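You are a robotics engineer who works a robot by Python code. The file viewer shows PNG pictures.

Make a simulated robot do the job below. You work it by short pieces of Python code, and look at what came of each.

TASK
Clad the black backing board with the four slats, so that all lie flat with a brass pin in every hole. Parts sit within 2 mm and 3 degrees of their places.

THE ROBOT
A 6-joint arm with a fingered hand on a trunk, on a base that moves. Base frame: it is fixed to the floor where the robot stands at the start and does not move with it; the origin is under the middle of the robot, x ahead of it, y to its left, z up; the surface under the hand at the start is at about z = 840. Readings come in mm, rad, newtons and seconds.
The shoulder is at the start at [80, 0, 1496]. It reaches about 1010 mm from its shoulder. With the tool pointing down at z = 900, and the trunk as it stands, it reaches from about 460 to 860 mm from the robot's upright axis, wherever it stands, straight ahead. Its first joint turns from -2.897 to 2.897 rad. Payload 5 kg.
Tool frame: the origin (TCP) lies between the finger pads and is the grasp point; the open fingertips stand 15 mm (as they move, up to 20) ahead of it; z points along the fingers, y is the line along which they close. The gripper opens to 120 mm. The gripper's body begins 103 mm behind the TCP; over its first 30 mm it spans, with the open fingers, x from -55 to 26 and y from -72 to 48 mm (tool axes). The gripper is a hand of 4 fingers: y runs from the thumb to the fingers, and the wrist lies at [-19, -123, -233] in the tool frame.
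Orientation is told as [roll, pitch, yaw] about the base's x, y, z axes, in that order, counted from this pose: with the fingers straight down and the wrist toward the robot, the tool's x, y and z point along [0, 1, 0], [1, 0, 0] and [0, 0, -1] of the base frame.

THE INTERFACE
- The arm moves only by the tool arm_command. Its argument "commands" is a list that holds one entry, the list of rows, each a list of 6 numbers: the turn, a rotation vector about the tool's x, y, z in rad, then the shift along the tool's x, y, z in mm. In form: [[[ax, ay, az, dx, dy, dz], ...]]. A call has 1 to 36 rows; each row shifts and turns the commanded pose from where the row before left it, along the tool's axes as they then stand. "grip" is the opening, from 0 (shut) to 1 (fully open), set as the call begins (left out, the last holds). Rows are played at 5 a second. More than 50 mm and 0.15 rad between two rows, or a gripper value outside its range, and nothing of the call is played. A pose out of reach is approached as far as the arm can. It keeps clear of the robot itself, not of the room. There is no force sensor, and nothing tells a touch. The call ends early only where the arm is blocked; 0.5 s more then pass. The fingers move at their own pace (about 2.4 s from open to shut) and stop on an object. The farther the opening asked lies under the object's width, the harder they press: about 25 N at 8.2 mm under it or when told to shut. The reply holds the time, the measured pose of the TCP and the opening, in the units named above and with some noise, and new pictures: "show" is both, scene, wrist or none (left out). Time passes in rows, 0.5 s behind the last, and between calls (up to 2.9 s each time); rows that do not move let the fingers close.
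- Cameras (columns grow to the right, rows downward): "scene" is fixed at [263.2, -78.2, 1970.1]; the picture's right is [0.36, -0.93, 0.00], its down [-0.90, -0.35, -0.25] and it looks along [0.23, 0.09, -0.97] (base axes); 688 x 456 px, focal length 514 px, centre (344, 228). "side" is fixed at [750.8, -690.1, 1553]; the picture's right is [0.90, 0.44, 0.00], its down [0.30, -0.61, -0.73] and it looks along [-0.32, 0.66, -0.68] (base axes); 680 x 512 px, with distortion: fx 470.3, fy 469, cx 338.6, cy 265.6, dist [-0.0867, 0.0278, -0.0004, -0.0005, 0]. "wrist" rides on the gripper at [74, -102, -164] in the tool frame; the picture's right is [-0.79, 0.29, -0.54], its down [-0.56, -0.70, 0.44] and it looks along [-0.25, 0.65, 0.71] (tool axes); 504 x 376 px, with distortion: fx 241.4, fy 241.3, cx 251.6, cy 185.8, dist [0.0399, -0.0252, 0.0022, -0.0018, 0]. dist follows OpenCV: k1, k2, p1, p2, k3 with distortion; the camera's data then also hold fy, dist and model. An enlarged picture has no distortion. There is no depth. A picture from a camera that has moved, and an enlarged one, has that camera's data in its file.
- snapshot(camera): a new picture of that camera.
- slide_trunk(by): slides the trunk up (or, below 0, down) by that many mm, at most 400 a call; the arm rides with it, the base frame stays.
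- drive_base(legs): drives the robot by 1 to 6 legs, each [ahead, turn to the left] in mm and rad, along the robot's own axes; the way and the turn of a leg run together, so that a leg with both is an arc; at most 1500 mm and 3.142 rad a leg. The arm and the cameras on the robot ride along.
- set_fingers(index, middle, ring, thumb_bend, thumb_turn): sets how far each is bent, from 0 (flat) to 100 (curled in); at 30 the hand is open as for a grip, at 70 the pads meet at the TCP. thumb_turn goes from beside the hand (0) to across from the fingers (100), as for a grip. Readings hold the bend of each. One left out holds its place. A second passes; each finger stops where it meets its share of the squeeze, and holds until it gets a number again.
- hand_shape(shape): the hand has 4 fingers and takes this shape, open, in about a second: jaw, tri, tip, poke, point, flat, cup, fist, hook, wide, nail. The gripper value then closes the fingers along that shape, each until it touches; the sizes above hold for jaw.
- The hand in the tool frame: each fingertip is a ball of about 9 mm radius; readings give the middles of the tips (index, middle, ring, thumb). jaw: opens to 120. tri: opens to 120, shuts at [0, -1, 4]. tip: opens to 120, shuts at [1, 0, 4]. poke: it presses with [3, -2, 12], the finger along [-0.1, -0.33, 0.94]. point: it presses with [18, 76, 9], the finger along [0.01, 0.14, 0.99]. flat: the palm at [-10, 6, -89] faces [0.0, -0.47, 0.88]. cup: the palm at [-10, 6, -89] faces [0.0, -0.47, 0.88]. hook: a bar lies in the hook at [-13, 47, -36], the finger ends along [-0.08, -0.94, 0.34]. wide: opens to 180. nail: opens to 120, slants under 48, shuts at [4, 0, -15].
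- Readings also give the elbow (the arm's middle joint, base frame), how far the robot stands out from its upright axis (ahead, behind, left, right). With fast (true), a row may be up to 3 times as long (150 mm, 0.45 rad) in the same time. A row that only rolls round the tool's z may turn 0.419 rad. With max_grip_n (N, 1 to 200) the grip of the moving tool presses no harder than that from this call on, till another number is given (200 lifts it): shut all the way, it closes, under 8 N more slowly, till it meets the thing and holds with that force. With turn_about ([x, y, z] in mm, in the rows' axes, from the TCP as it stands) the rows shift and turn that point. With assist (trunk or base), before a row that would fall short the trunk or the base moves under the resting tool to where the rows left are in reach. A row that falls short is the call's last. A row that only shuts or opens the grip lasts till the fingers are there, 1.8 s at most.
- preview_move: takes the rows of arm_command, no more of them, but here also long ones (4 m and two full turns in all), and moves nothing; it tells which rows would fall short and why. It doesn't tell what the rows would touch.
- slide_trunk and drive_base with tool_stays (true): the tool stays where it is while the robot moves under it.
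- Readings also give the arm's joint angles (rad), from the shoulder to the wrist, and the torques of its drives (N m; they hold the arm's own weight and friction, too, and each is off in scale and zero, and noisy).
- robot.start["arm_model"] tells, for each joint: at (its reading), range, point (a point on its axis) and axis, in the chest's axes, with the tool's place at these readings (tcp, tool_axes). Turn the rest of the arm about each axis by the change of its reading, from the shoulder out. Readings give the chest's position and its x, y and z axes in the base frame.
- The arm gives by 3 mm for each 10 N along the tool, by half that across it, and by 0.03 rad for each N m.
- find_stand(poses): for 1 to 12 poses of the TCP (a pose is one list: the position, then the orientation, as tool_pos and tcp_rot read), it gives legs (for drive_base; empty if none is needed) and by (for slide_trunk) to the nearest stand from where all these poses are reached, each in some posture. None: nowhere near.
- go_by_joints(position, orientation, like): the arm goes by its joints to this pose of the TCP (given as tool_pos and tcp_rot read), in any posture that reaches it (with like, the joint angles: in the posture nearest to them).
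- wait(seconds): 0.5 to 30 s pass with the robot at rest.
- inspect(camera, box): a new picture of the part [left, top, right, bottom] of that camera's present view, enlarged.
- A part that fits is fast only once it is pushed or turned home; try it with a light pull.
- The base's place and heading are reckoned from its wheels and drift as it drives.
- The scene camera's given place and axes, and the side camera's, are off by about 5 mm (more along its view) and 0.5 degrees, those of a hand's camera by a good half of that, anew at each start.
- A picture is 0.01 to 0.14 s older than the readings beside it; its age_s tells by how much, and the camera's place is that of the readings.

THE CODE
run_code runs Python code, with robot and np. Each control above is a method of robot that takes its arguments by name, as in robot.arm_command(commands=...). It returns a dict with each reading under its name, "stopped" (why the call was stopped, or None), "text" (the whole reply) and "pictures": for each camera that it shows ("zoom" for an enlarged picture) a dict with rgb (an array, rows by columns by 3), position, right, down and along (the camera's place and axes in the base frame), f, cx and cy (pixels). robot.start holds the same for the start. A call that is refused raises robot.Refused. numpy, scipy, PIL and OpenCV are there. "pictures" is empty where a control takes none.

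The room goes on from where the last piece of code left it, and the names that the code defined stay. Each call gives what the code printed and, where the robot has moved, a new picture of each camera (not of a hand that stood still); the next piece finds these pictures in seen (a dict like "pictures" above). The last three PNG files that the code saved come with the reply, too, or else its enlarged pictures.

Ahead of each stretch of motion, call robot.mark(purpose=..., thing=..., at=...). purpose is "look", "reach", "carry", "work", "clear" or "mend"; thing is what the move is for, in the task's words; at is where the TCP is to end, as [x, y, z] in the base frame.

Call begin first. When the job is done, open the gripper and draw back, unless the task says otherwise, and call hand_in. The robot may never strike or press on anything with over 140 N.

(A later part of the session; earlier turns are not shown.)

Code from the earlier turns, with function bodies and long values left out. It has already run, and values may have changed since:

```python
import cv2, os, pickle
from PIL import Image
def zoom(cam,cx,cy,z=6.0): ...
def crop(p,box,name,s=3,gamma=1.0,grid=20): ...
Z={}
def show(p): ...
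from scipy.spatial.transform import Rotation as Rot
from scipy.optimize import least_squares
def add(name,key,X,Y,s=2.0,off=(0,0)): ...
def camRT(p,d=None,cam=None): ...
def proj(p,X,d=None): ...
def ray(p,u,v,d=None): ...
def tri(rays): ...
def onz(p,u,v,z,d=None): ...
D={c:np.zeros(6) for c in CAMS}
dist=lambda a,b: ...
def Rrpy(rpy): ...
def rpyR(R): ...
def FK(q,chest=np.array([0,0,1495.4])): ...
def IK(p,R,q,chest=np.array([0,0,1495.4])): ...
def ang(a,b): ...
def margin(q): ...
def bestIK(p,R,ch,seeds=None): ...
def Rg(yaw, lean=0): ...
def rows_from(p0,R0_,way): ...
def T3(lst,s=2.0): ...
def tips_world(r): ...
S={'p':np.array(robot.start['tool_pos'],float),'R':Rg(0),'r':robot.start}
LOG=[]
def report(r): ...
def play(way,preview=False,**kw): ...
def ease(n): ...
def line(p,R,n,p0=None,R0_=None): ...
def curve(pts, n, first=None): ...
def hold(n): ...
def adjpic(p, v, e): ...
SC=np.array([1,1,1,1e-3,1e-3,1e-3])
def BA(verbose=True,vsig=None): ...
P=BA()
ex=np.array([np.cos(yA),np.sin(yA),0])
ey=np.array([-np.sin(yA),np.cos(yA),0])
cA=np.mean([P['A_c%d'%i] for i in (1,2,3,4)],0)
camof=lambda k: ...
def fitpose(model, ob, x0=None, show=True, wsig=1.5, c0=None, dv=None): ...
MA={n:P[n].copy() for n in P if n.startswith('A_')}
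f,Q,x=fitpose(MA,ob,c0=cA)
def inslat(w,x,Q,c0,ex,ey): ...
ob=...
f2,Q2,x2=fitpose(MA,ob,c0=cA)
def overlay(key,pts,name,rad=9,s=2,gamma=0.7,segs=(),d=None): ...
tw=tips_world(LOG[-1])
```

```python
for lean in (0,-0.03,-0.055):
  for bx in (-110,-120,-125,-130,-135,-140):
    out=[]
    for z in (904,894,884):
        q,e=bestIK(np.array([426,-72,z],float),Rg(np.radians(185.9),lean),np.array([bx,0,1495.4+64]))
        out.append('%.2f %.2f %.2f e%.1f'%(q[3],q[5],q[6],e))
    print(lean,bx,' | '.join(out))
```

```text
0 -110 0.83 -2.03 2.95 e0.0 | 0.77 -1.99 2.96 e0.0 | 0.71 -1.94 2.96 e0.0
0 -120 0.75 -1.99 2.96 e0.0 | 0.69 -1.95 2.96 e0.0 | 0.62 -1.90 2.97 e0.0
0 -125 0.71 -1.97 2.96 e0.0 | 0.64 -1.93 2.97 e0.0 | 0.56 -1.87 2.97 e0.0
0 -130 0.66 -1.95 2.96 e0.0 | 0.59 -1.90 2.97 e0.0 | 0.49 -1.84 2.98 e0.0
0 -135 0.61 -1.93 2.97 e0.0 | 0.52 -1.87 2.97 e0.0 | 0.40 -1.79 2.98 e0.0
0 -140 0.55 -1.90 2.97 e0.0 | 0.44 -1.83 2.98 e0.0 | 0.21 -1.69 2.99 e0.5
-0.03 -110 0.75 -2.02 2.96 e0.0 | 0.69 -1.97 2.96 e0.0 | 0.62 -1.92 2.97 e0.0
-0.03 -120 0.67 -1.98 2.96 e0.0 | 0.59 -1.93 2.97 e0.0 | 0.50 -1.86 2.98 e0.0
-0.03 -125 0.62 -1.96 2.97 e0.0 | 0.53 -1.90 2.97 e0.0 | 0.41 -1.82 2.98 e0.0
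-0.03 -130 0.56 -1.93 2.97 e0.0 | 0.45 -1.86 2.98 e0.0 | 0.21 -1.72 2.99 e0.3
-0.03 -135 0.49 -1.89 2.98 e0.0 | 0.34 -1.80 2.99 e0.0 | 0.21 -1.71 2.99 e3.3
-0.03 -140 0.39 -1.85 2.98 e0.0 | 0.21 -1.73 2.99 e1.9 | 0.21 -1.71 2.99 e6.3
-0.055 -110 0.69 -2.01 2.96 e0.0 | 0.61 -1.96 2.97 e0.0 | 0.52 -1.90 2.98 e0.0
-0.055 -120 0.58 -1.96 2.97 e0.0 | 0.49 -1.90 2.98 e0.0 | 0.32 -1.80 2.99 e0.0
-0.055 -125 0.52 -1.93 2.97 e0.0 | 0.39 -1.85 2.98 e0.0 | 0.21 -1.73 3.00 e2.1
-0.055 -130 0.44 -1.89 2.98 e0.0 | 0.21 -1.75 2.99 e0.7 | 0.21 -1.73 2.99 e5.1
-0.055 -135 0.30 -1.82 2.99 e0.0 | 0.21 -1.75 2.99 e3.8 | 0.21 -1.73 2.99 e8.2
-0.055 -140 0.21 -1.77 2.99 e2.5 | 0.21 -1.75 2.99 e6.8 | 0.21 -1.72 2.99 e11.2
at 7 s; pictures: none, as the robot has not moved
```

```python
robot.mark(purpose='mend',thing='first slat (dark, tongue only)',at=[683.0,411.0,868.0])
r=play(line(S['p']+[1,0,-20],S['R'],5))
r=play(hold(2),grip=0.44)
Z['s_h4']=zoom('side',503,190)
Z['w4_a']=zoom('wrist',100,160,3)
Z['w4_b']=zoom('wrist',310,300,3)
crop(Z['s_h4'],[0,0,680,513],'a.png',s=2,gamma=0.7,grid=40)
crop(Z['w4_a'],[0,0,504,376],'b.png',s=2,gamma=0.7,grid=40)
crop(Z['w4_b'],[0,0,504,376],'c.png',s=2,gamma=0.7,grid=40)
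```

```text
t 8.5 stopped None pos [682.3, 411.5, 867.2] rot [-0.002, 0.069, 0.182] w 20.2
  meas-cmd [-1.31  0.65 -0.7 ] mrad [-2.14  0.62  1.26]
  tips [[8.3, 18.7, 5.1], [-14.6, 18.2, 3.5], [-34.9, 18.3, -0.5], [0.2, -20.9, 2.9]] bend [65.0, 64.0, 65.0, 62.0, 100.0]
  q [-0.641, 0.742, 0.0, 0.606, -0.328, -0.846, 0.614] tau [0.91, 30.63, 2.96, 11.51, -0.29, 0.98, -0.1] chest [-0.3, 0.0, 1495.4] base [-5.1, -1.6, 0.006]
t 10.3 stopped None pos [682.9, 412.9, 865.8] rot [-0.002, 0.069, 0.182] w 53.5
  meas-cmd [-0.71  2.05 -2.1 ] mrad [-2.14  0.62  1.26]
  tips [[7.6, 36.3, 4.2], [-14.3, 34.9, 4.7], [-35.8, 34.5, -0.3], [0.0, -37.4, 2.8]] bend [52.0, 53.0, 53.0, 52.0, 100.0]
  q [-0.641, 0.742, 0.0, 0.602, -0.332, -0.845, 0.616] tau [1.51, 30.73, 3.22, 12.15, -0.3, 0.89, -0.19] chest [-0.3, 0.0, 1495.4] base [-5.1, -1.6, 0.006]
at 10 s; pictures: scene, wrist, side, a.png, b.png, c.png
```

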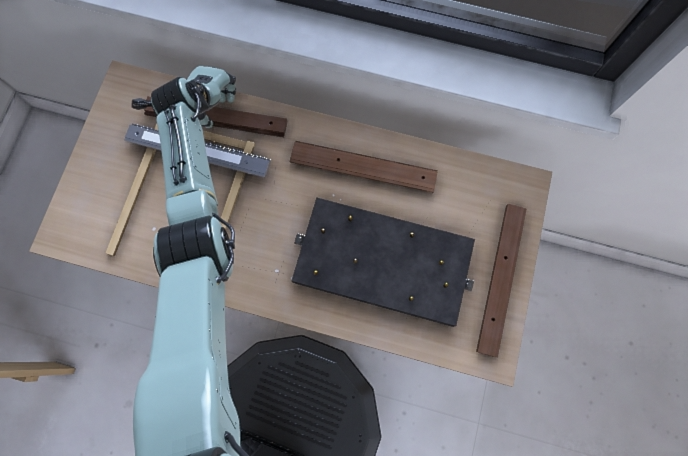

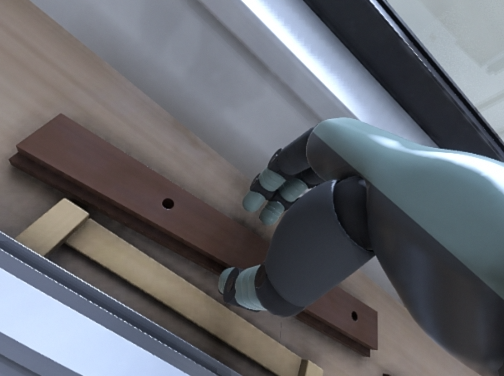

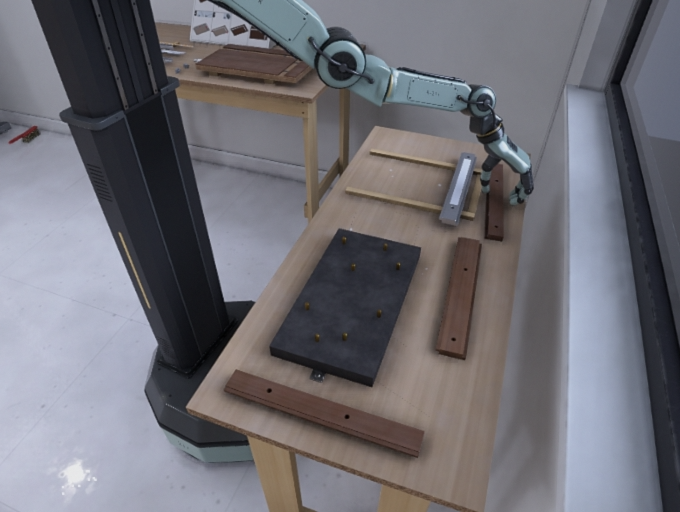

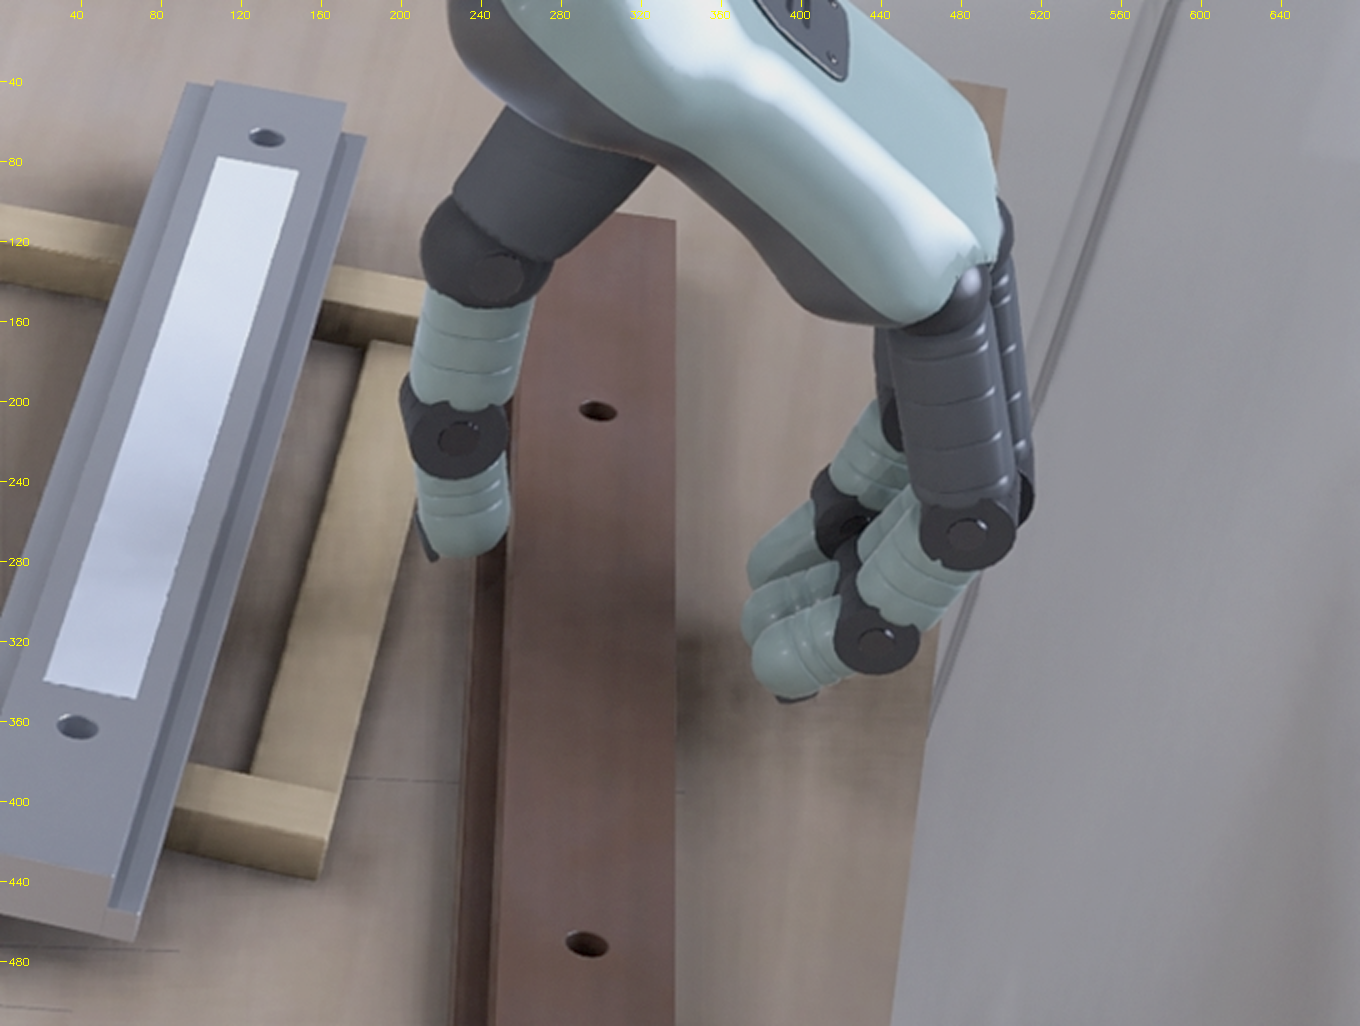

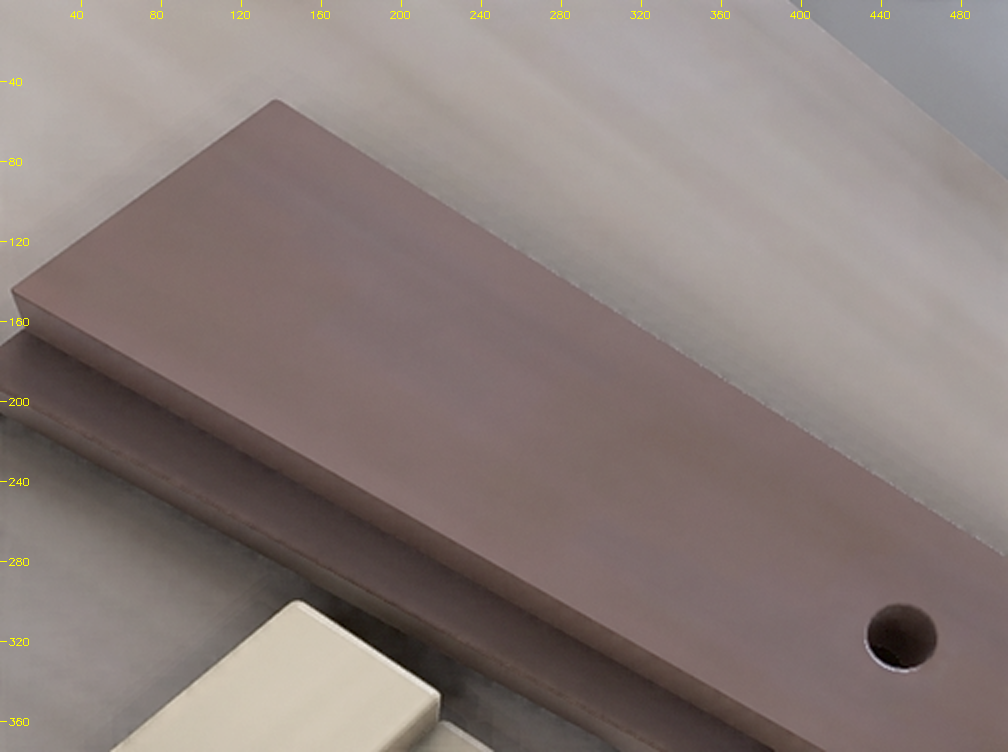

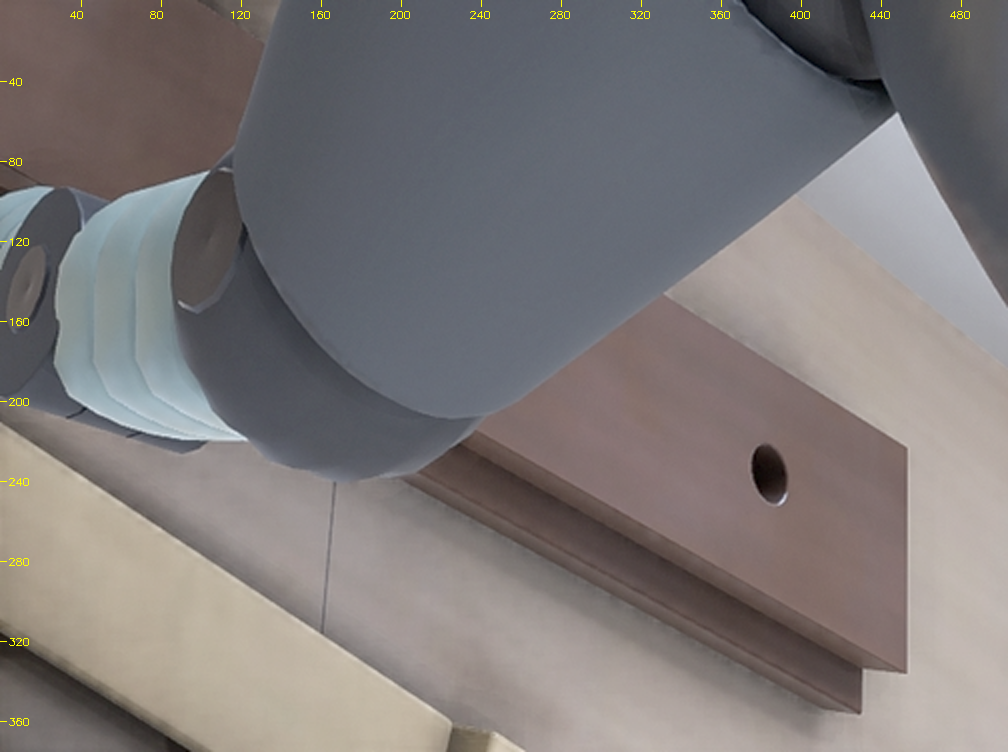

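```python
ob=[('A_c1','w4_a',275,99),('A_c2','w4_a',11,290),('A_h1','w4_a',901,637),('A_h2','w4_b',770,474),('A_c3','w4_b',907,447),('A_c4','w4_b',907,672),('A_b1','w4_b',825,711),
('A_h1','s_h4',598,411),('A_h2','s_h4',587,944),('A_c1','s_h4',676,220)]
f,Q,x=fitpose(MA,ob,c0=cA)
cA2=f(cA); d=f(MA['A_h1'])-f(MA['A_h2']); yA2=np.arctan2(d[1],d[0])-np.pi/2
print(cA2,np.degrees(yA2))
print(inslat(tips_world(LOG[-1]),x,Q,cA,ex,ey))
ex2=np.array([np.cos(yA2),np.sin(yA2),0]); ey2=np.array([-np.sin(yA2),np.cos(yA2),0])
bar=[np.array([624.1,509,845.2]),np.array([644.8,311.3,845.2])]
t=cA2-24.75*ex2+5*ey2
print('tongue edge at thumb',t,'bar edge x there',np.interp(t[1],[bar[1][1],bar[0][1]],[bar[1][0],bar[0][0]]))
```

```text
shift [-4.78  0.11 -0.15] rot deg [-0.04  0.18  1.05] wrist adj [-0.42  0.23 -1.02  2.8  -0.62  0.1 ] res px [ 0.1  0.3 -0.2 -0.1  0.1 -0.2  0.  -0.3 -0.2  0.7  0.4  0.7 -0.1 -1.3  0.2  0.1 -0.   0.1 -0.1 -0.1]
[678.24 405.95 856.96] 11.413688426679393
[[ 41.98  12.86   2.27]
 [ 40.18  -9.01   1.9 ]
 [ 39.74 -30.5    6.96]
 [-31.59   6.52   8.53]]
tongue edge at thumb [652.99 405.96 856.96] bar edge x there 634.8889438328324
at 10 s; pictures: none, as the robot has not moved
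```

```python
leanA=-0.055
def slatpt(c,ex_,ey_,a,l,z): 
    p=c+a*ex_+l*ey_; p[2]=z; return p
robot.mark(purpose='reach',thing='first slat (dark, tongue only)',at=[float(v) for v in slatpt(cA2,ex2,ey2,5,5,853)])
R=Rg(yA2,leanA)
way=line(slatpt(cA2,ex2,ey2,-2.9,5,860.5),R,4)+[(slatpt(cA2,ex2,ey2,a,5,z),R) for a,z in [(1,859),(4,857),(5,854.5),(5,852.2)]]
r=play(way,grip=0.40)
print(tips_world(r))
r=play(hold(3),grip=0.0,max_grip_n=12)
print(tips_world(r))
Z['s_h5']=zoom('side',503,195)
Z['w5_a']=zoom('wrist',100,160,3)
Z['w5_b']=zoom('wrist',320,300,3)
crop(Z['s_h5'],[0,0,680,513],'a.png',s=2,gamma=0.7,grid=40)
crop(Z['w5_a'],[0,0,504,376],'b.png',s=2,gamma=0.7,grid=40)
crop(Z['w5_b'],[0,0,504,376],'c.png',s=2,gamma=0.7,grid=40)
```

```text
t 12.4 stopped None pos [681.5, 415.2, 857.1] rot [0.001, -0.046, 0.196] w 48.1
  meas-cmd [-0.65  3.35  4.9 ] mrad [-0.79  9.02 -3.16]
  tips [[7.6, 32.4, 5.4], [-13.7, 33.1, 5.2], [-34.4, 33.9, 0.3], [-0.7, -36.8, 3.8]] bend [54.0, 54.0, 54.0, 53.0, 100.0]
  q [-0.661, 0.663, 0.0, 0.674, -0.433, -0.749, 0.696] tau [2.55, 24.54, 3.54, 8.03, -0.21, 0.74, -0.07] chest [-1.4, -1.8, 1495.7] base [-5.1, -1.6, 0.006]
[[712.01 429.01 853.2 ]
 [716.83 408.25 853.41]
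 [721.43 388.06 858.32]
 [645.75 407.39 851.61]]
t 14.1 stopped None pos [684.2, 413.9, 858.0] rot [0.006, -0.049, 0.195] w 31.0
  meas-cmd [2.05 2.05 5.8 ] mrad [ 4.7   7.06 -3.89]
  tips [[7.5, 18.3, 5.1], [-13.8, 19.3, 5.5], [-35.6, 18.8, 0.9], [-1.0, -37.2, 3.1]] bend [63.0, 63.0, 64.0, 55.0, 100.0]
  q [-0.658, 0.663, 0.0, 0.674, -0.428, -0.742, 0.693] tau [2.14, 23.0, 3.62, 9.06, -0.04, 0.36, -0.18] chest [-1.8, -1.3, 1495.3] base [-5.1, -1.6, 0.006]
[[700.92 424.88 853.85]
 [706.05 404.18 853.37]
 [709.57 382.63 857.81]
 [648.09 405.77 853.08]]
at 14 s; pictures: scene, wrist, side, a.png, b.png, c.png
```

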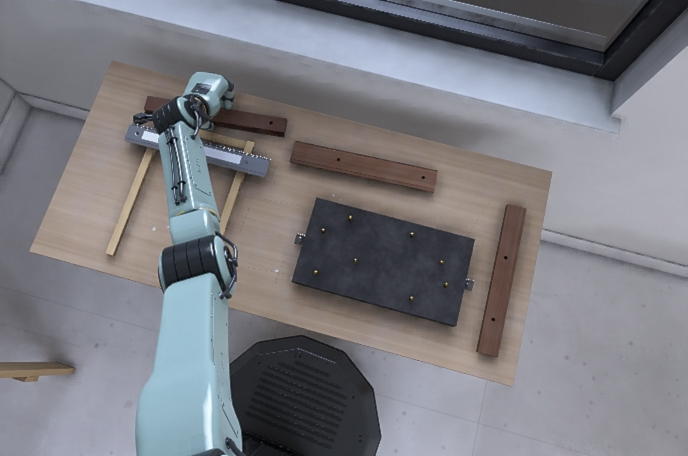

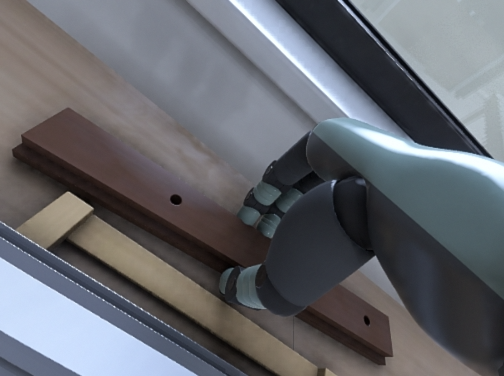

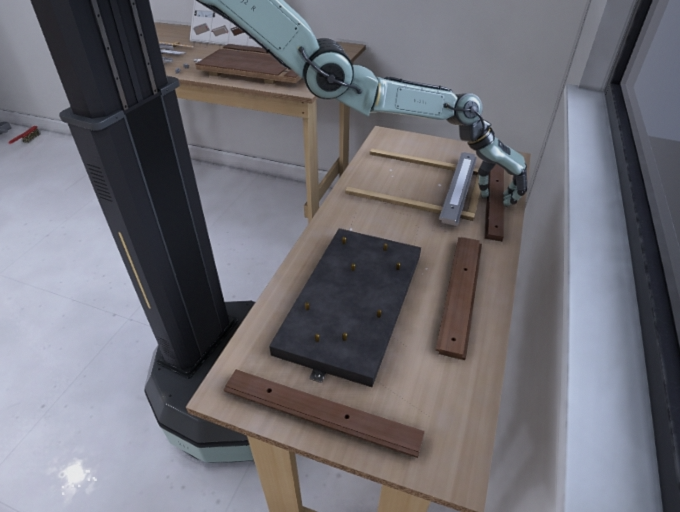

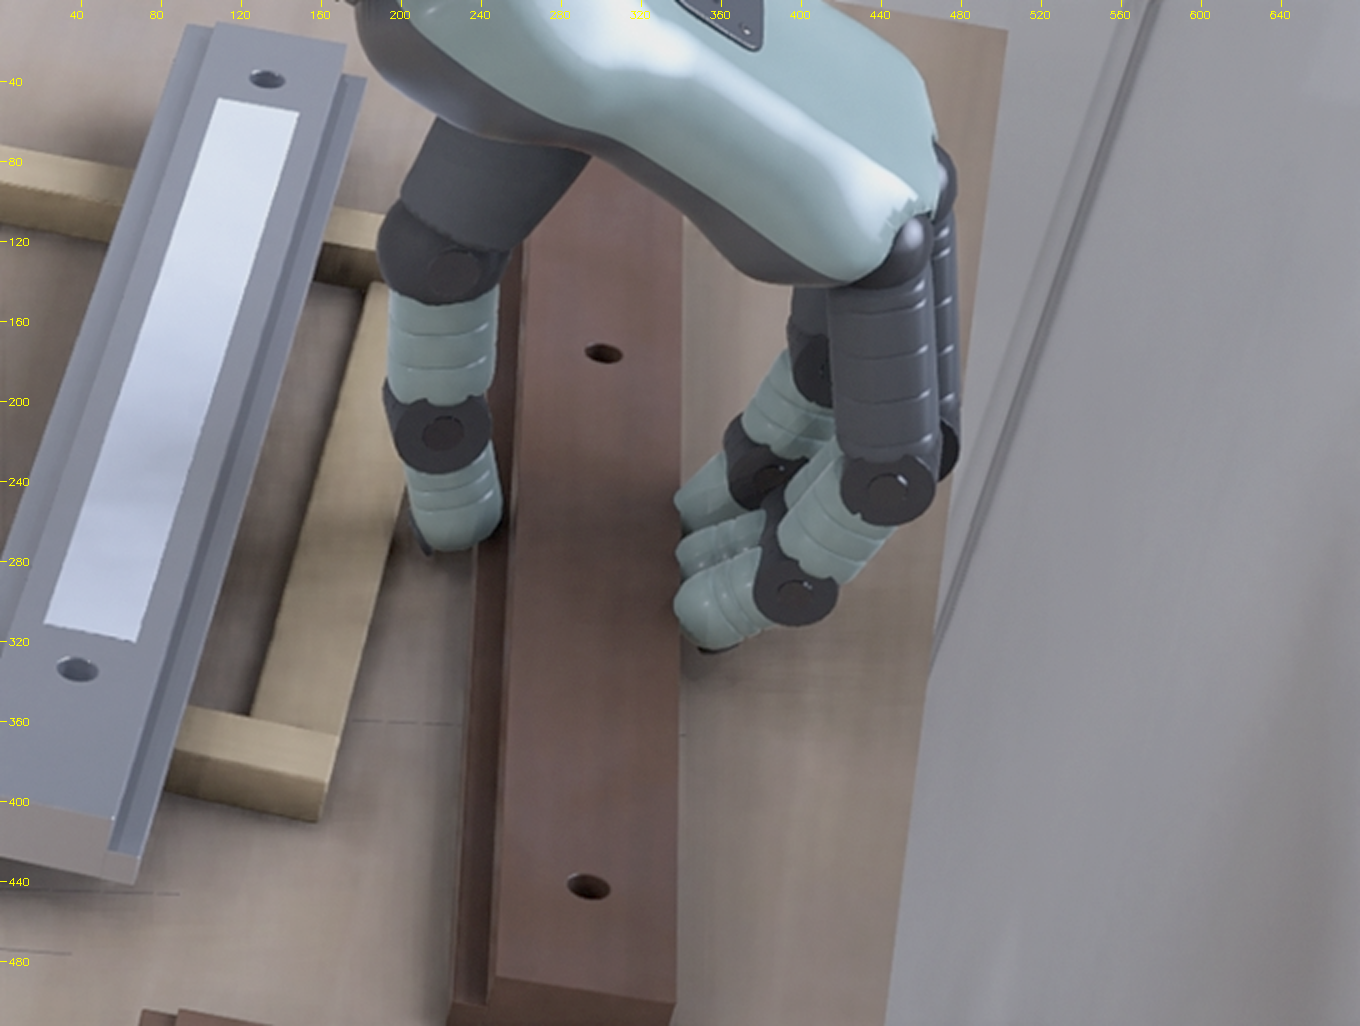

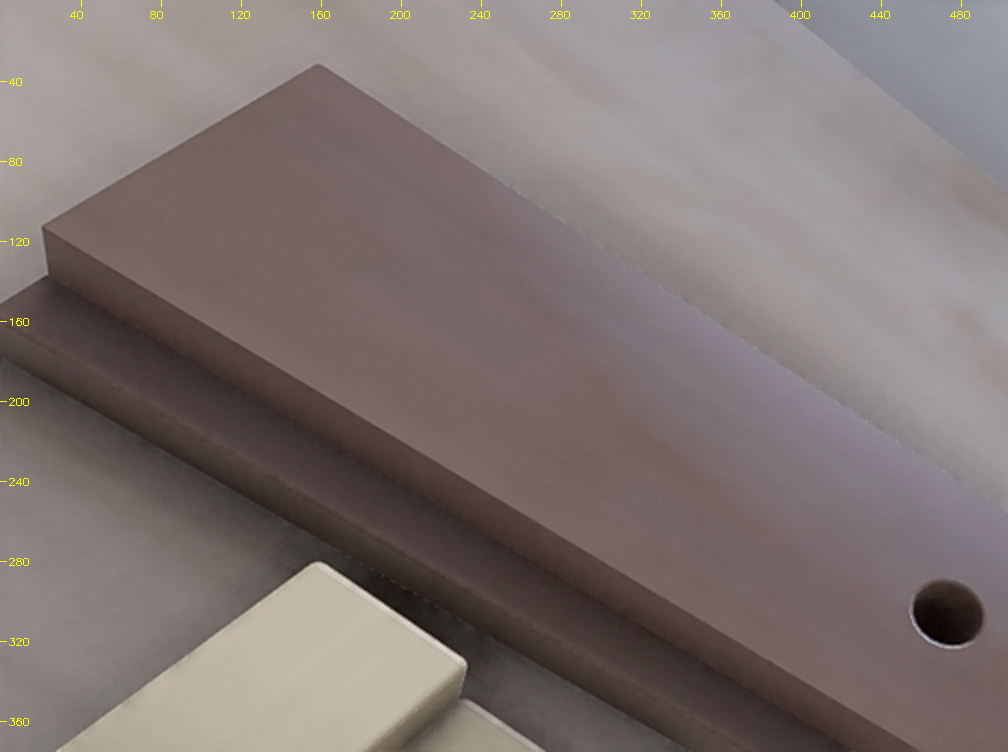

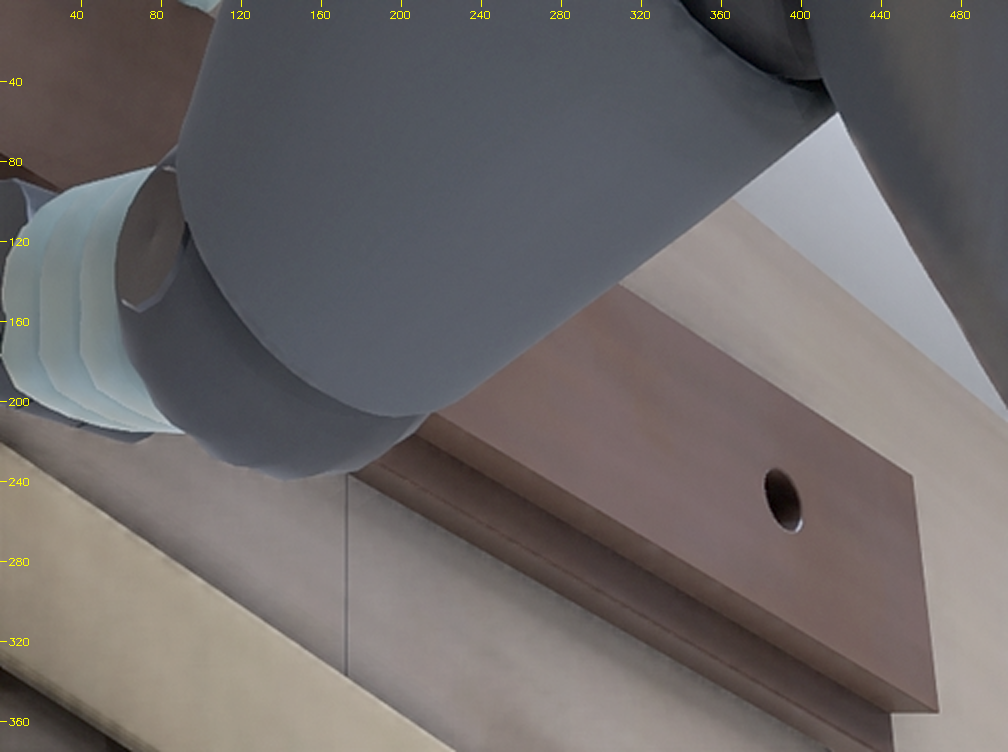

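```python
robot.mark(purpose='mend',thing='first slat (dark, tongue only)',at=[float(v) for v in slatpt(cA2,ex2,ey2,16,5,858.5)])
way=[(slatpt(cA2,ex2,ey2,a,5,z),R) for a,z in [(5,856),(6,858.5),(10,858.8),(14,858.8),(16,858.8)]]
r=play(way)
print(tips_world(r))
Z['s_h6']=zoom('side',503,195)
Z['w6_a']=zoom('wrist',95,160,3)
Z['w6_b']=zoom('wrist',320,310,3)
crop(Z['s_h6'],[0,0,680,513],'a.png',s=2,gamma=0.7,grid=40)
crop(Z['w6_a'],[0,0,504,376],'b.png',s=2,gamma=0.7,grid=40)
crop(Z['w6_b'],[0,0,504,376],'c.png',s=2,gamma=0.7,grid=40)
```

```text
t 15.5 stopped None pos [693.2, 416.3, 860.8] rot [0.005, -0.049, 0.193] w 27.5
  meas-cmd [0.26 2.28 2.  ] mrad [ 3.73  6.86 -5.95]
  tips [[7.5, 15.5, 4.8], [-13.2, 16.8, 4.1], [-36.3, 17.1, 0.2], [0.6, -34.1, 2.7]] bend [65.0, 65.0, 66.0, 55.0, 100.0]
  q [-0.651, 0.695, 0.0, 0.628, -0.433, -0.728, 0.696] tau [2.08, 28.15, 2.85, 11.04, -0.53, 1.15, -0.15] chest [-1.4, -0.8, 1495.3] base [-5.1, -1.6, 0.006]
[[707.18 426.7  856.8 ]
 [712.4  406.62 857.46]
 [716.94 383.95 861.26]
 [659.79 410.39 856.44]]
at 15 s; pictures: scene, wrist, side, a.png, b.png, c.png
```

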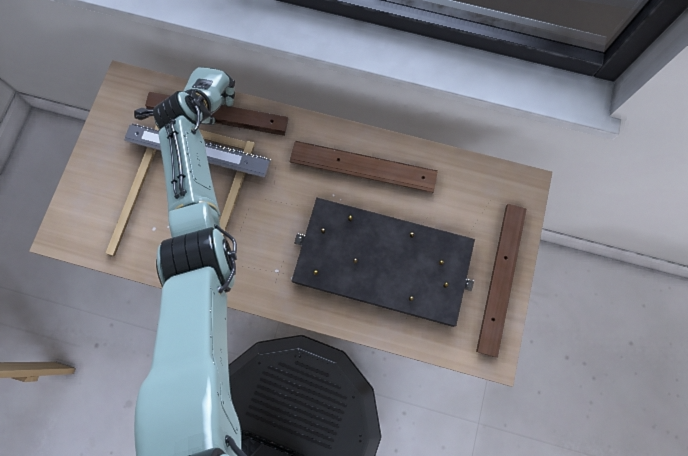

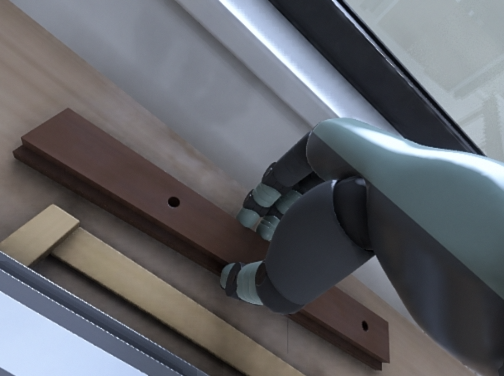

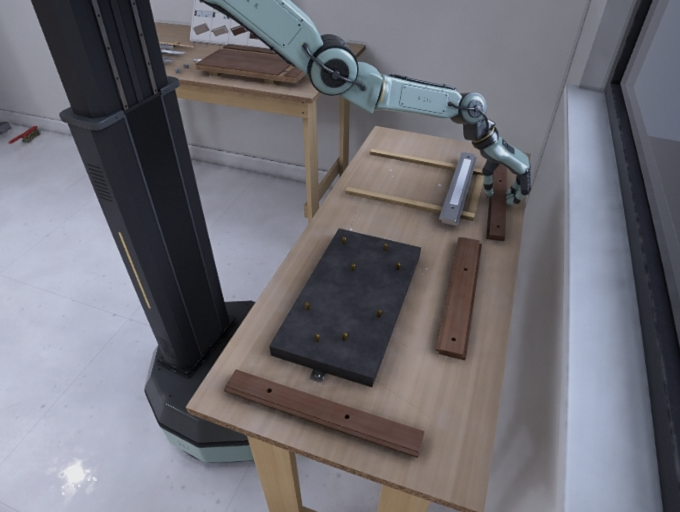

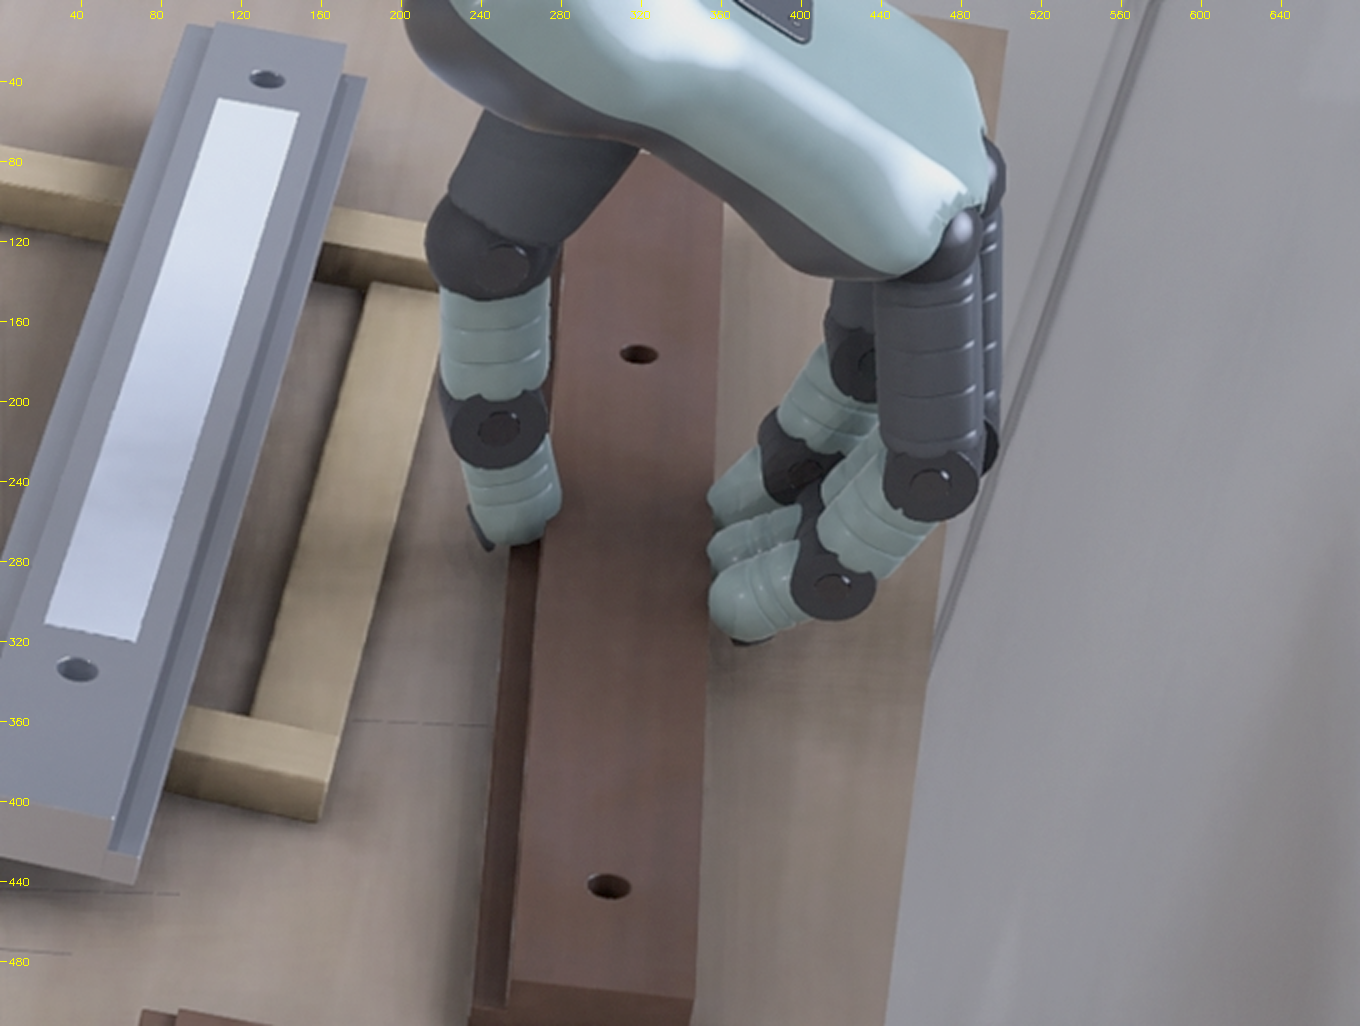

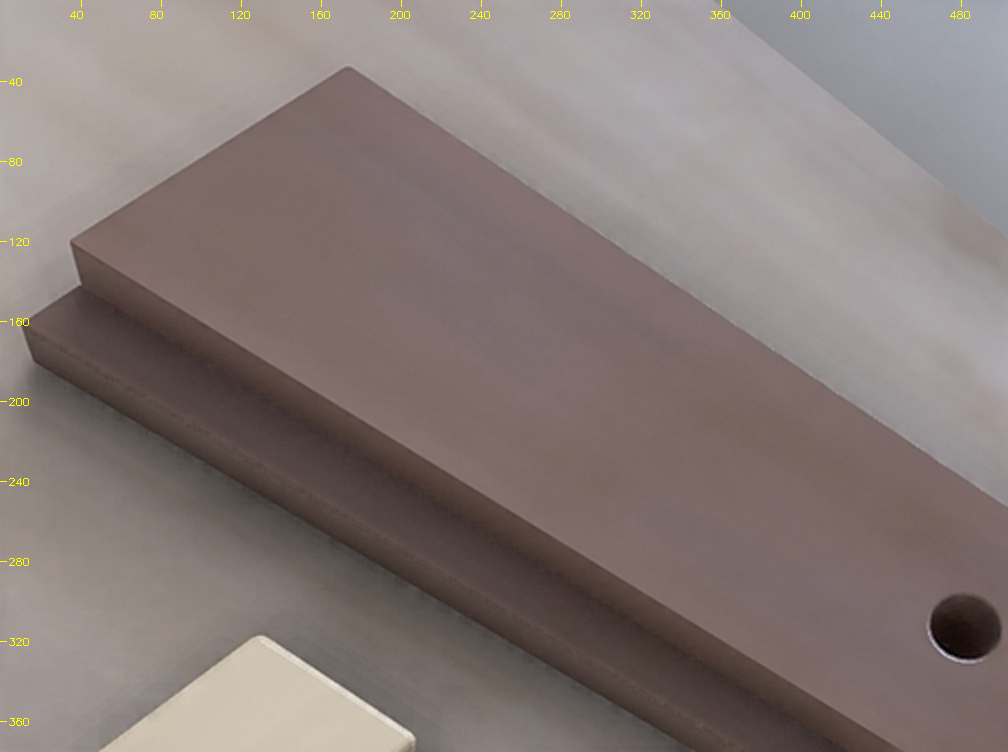

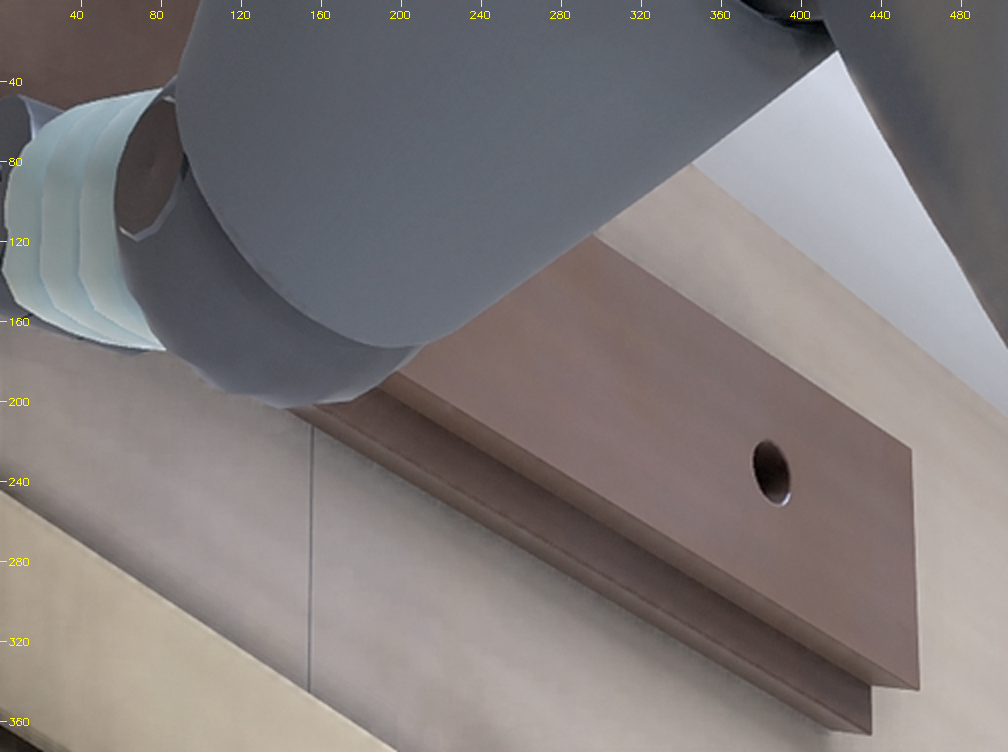

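```python
ob=[('A_c1','w6_a',348,66),('A_c2','w6_a',70,241),('A_t1','w6_a',23,323),('A_h1','w6_a',965,628),('A_h2','w6_b',772,472),('A_c3','w6_b',911,449),('A_c4','w6_b',919,690),('A_b1','w6_b',834,731),
('A_h1','s_h6',639,354),('A_h2','s_h6',609,886),('A_c4','s_h6',512,980),('A_c3','s_h6',694,999)]
f,Q,x=fitpose(MA,ob,c0=cA)
cA3=f(cA); d=f(MA['A_h1'])-f(MA['A_h2']); yA3=np.arctan2(d[1],d[0])-np.pi/2
print(cA3,np.degrees(yA3))
print(inslat(tips_world(LOG[-1]),x,Q,cA,ex,ey))
ob=[('A_c1','w5_a',318,64),('A_c2','w5_a',42,227),('A_h1','w5_a',947,614),('A_h2','w5_b',784,500),('A_c3','w5_b',912,476),('A_c4','w5_b',938,712),
('A_h1','s_h5',603,353),('A_h2','s_h5',589,886),('A_c4','s_h5',496,976),('A_c3','s_h5',676,1002)]
f5,Q5,x5=fitpose(MA,ob,c0=cA)
print(inslat(tips_world(LOG[-2]),x5,Q5,cA,ex,ey))
for r_ in LOG:
    p_,R_,_=FK(np.array(r_['joint angles']),np.array(r_['chest position'])); print(np.array(r_['tool_pos'])-p_, 1e3*Rot.from_matrix(Rrpy(r_['tcp_rot'])@R_.T).as_rotvec())
```

```text
shift [ 2.4  -0.22  1.91] rot deg [ 0.87 -4.41 -0.25] wrist adj [-0.08 -0.12 -0.38  1.67 -1.22  0.66] res px [ 0.1  0.3  0.3 -0.4 -0.6  0.6  0.1 -0.8  0.1 -0.2 -0.2  0.5  1.1  0.4 -1.  -0.6  0.  -0.1 -0.   0.4  0.1  0.  -0.1 -0.3]
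[685.43 405.63 859.02] 10.115242962960266
[[ 24.86  16.92  -4.2 ]
 [ 26.52  -3.76  -3.64]
 [ 27.31 -26.87   0.13]
 [-24.53   9.19  -0.68]]
shift [-4.02 -0.94  0.65] rot deg [ 0.1  -0.66  0.87] wrist adj [-0.12  0.17 -0.25  2.35 -1.77  1.58] res px [-0.1 -0.1  0.   0.2  0.2 -0.2 -0.5 -0.6 -0.   0.2  0.4  0.4  0.  -0.1  0.   0.1  0.2  0.1 -0.2 -0.2]
[[ 25.34  15.32  -4.2 ]
 [ 26.34  -5.98  -4.7 ]
 [ 25.65 -27.81  -0.26]
 [-30.2    6.87  -4.33]]
[0.52 0.75 0.32] [-1.55 -1.63  1.  ]
[ 0.56 -0.04  1.42] [-0.89 -0.24 -1.54]
[ 1.35  1.04 -0.07] [1.   0.47 1.09]
[-0.72 -0.83 -0.56] [-1.81  1.31 -0.1 ]
[-0.92 -1.7  -0.74] [-2.92  0.58 -0.52]
[ 0.12  0.94 -0.67] [ 0.9   0.23 -0.05]
[0.35 2.11 1.97] [ 0.75 -1.01  0.59]
[1.93 0.16 2.72] [-0.17 -0.97 -1.17]
[1.57 1.42 0.86] [ 0.49 -0.46 -0.78]
at 15 s; pictures: none, as the robot has not moved
```

```python
cA3=cA3+np.array([1.0,0.2,0]); ex3=np.array([np.cos(yA3),np.sin(yA3),0]); ey3=np.array([-np.sin(yA3),np.cos(yA3),0])
R=Rg(yA3,leanA)
robot.mark(purpose='reach',thing='first slat (dark, tongue only)',at=[float(v) for v in slatpt(cA3,ex3,ey3,-3.5,4,853)])
way=hold(3)+[(slatpt(cA3,ex3,ey3,a,l,z),R) for a,l,z in [(5,6,860),(0,4,860),(-3.5,3,858.5),(-3.5,3,855),(-3.5,3,852.5)]]
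r=play(way,grip=0.45)
print(tips_world(r))
Z['s_h7']=zoom('side',503,195)
Z['w7_t']=zoom('wrist',245,255,4)
overlay('s_h7',tips_world(r),'a.png'); overlay('w7_t',tips_world(r),'b.png')
```

```text
t 18.4 stopped None pos [682.7, 408.8, 857.2] rot [0.005, -0.052, 0.179] w 53.6
  meas-cmd [0.25 0.63 4.7 ] mrad [4.38 3.84 2.72]
  tips [[8.2, 35.8, 4.8], [-14.2, 36.2, 5.4], [-36.0, 36.0, 0.7], [0.6, -37.5, 2.9]] bend [52.0, 52.0, 52.0, 52.0, 100.0]
  q [-0.658, 0.648, 0.0, 0.703, -0.44, -0.761, 0.71] tau [1.61, 25.71, 2.69, 8.59, 0.03, 0.48, -0.23] chest [-1.6, -1.3, 1495.5] base [-5.1, -1.6, 0.006]
[[716.66 423.3  854.31]
 [721.08 401.34 853.62]
 [724.53 379.79 858.19]
 [645.89 402.76 852.36]]
at 18 s; pictures: scene, wrist, side, a.png, b.png
```

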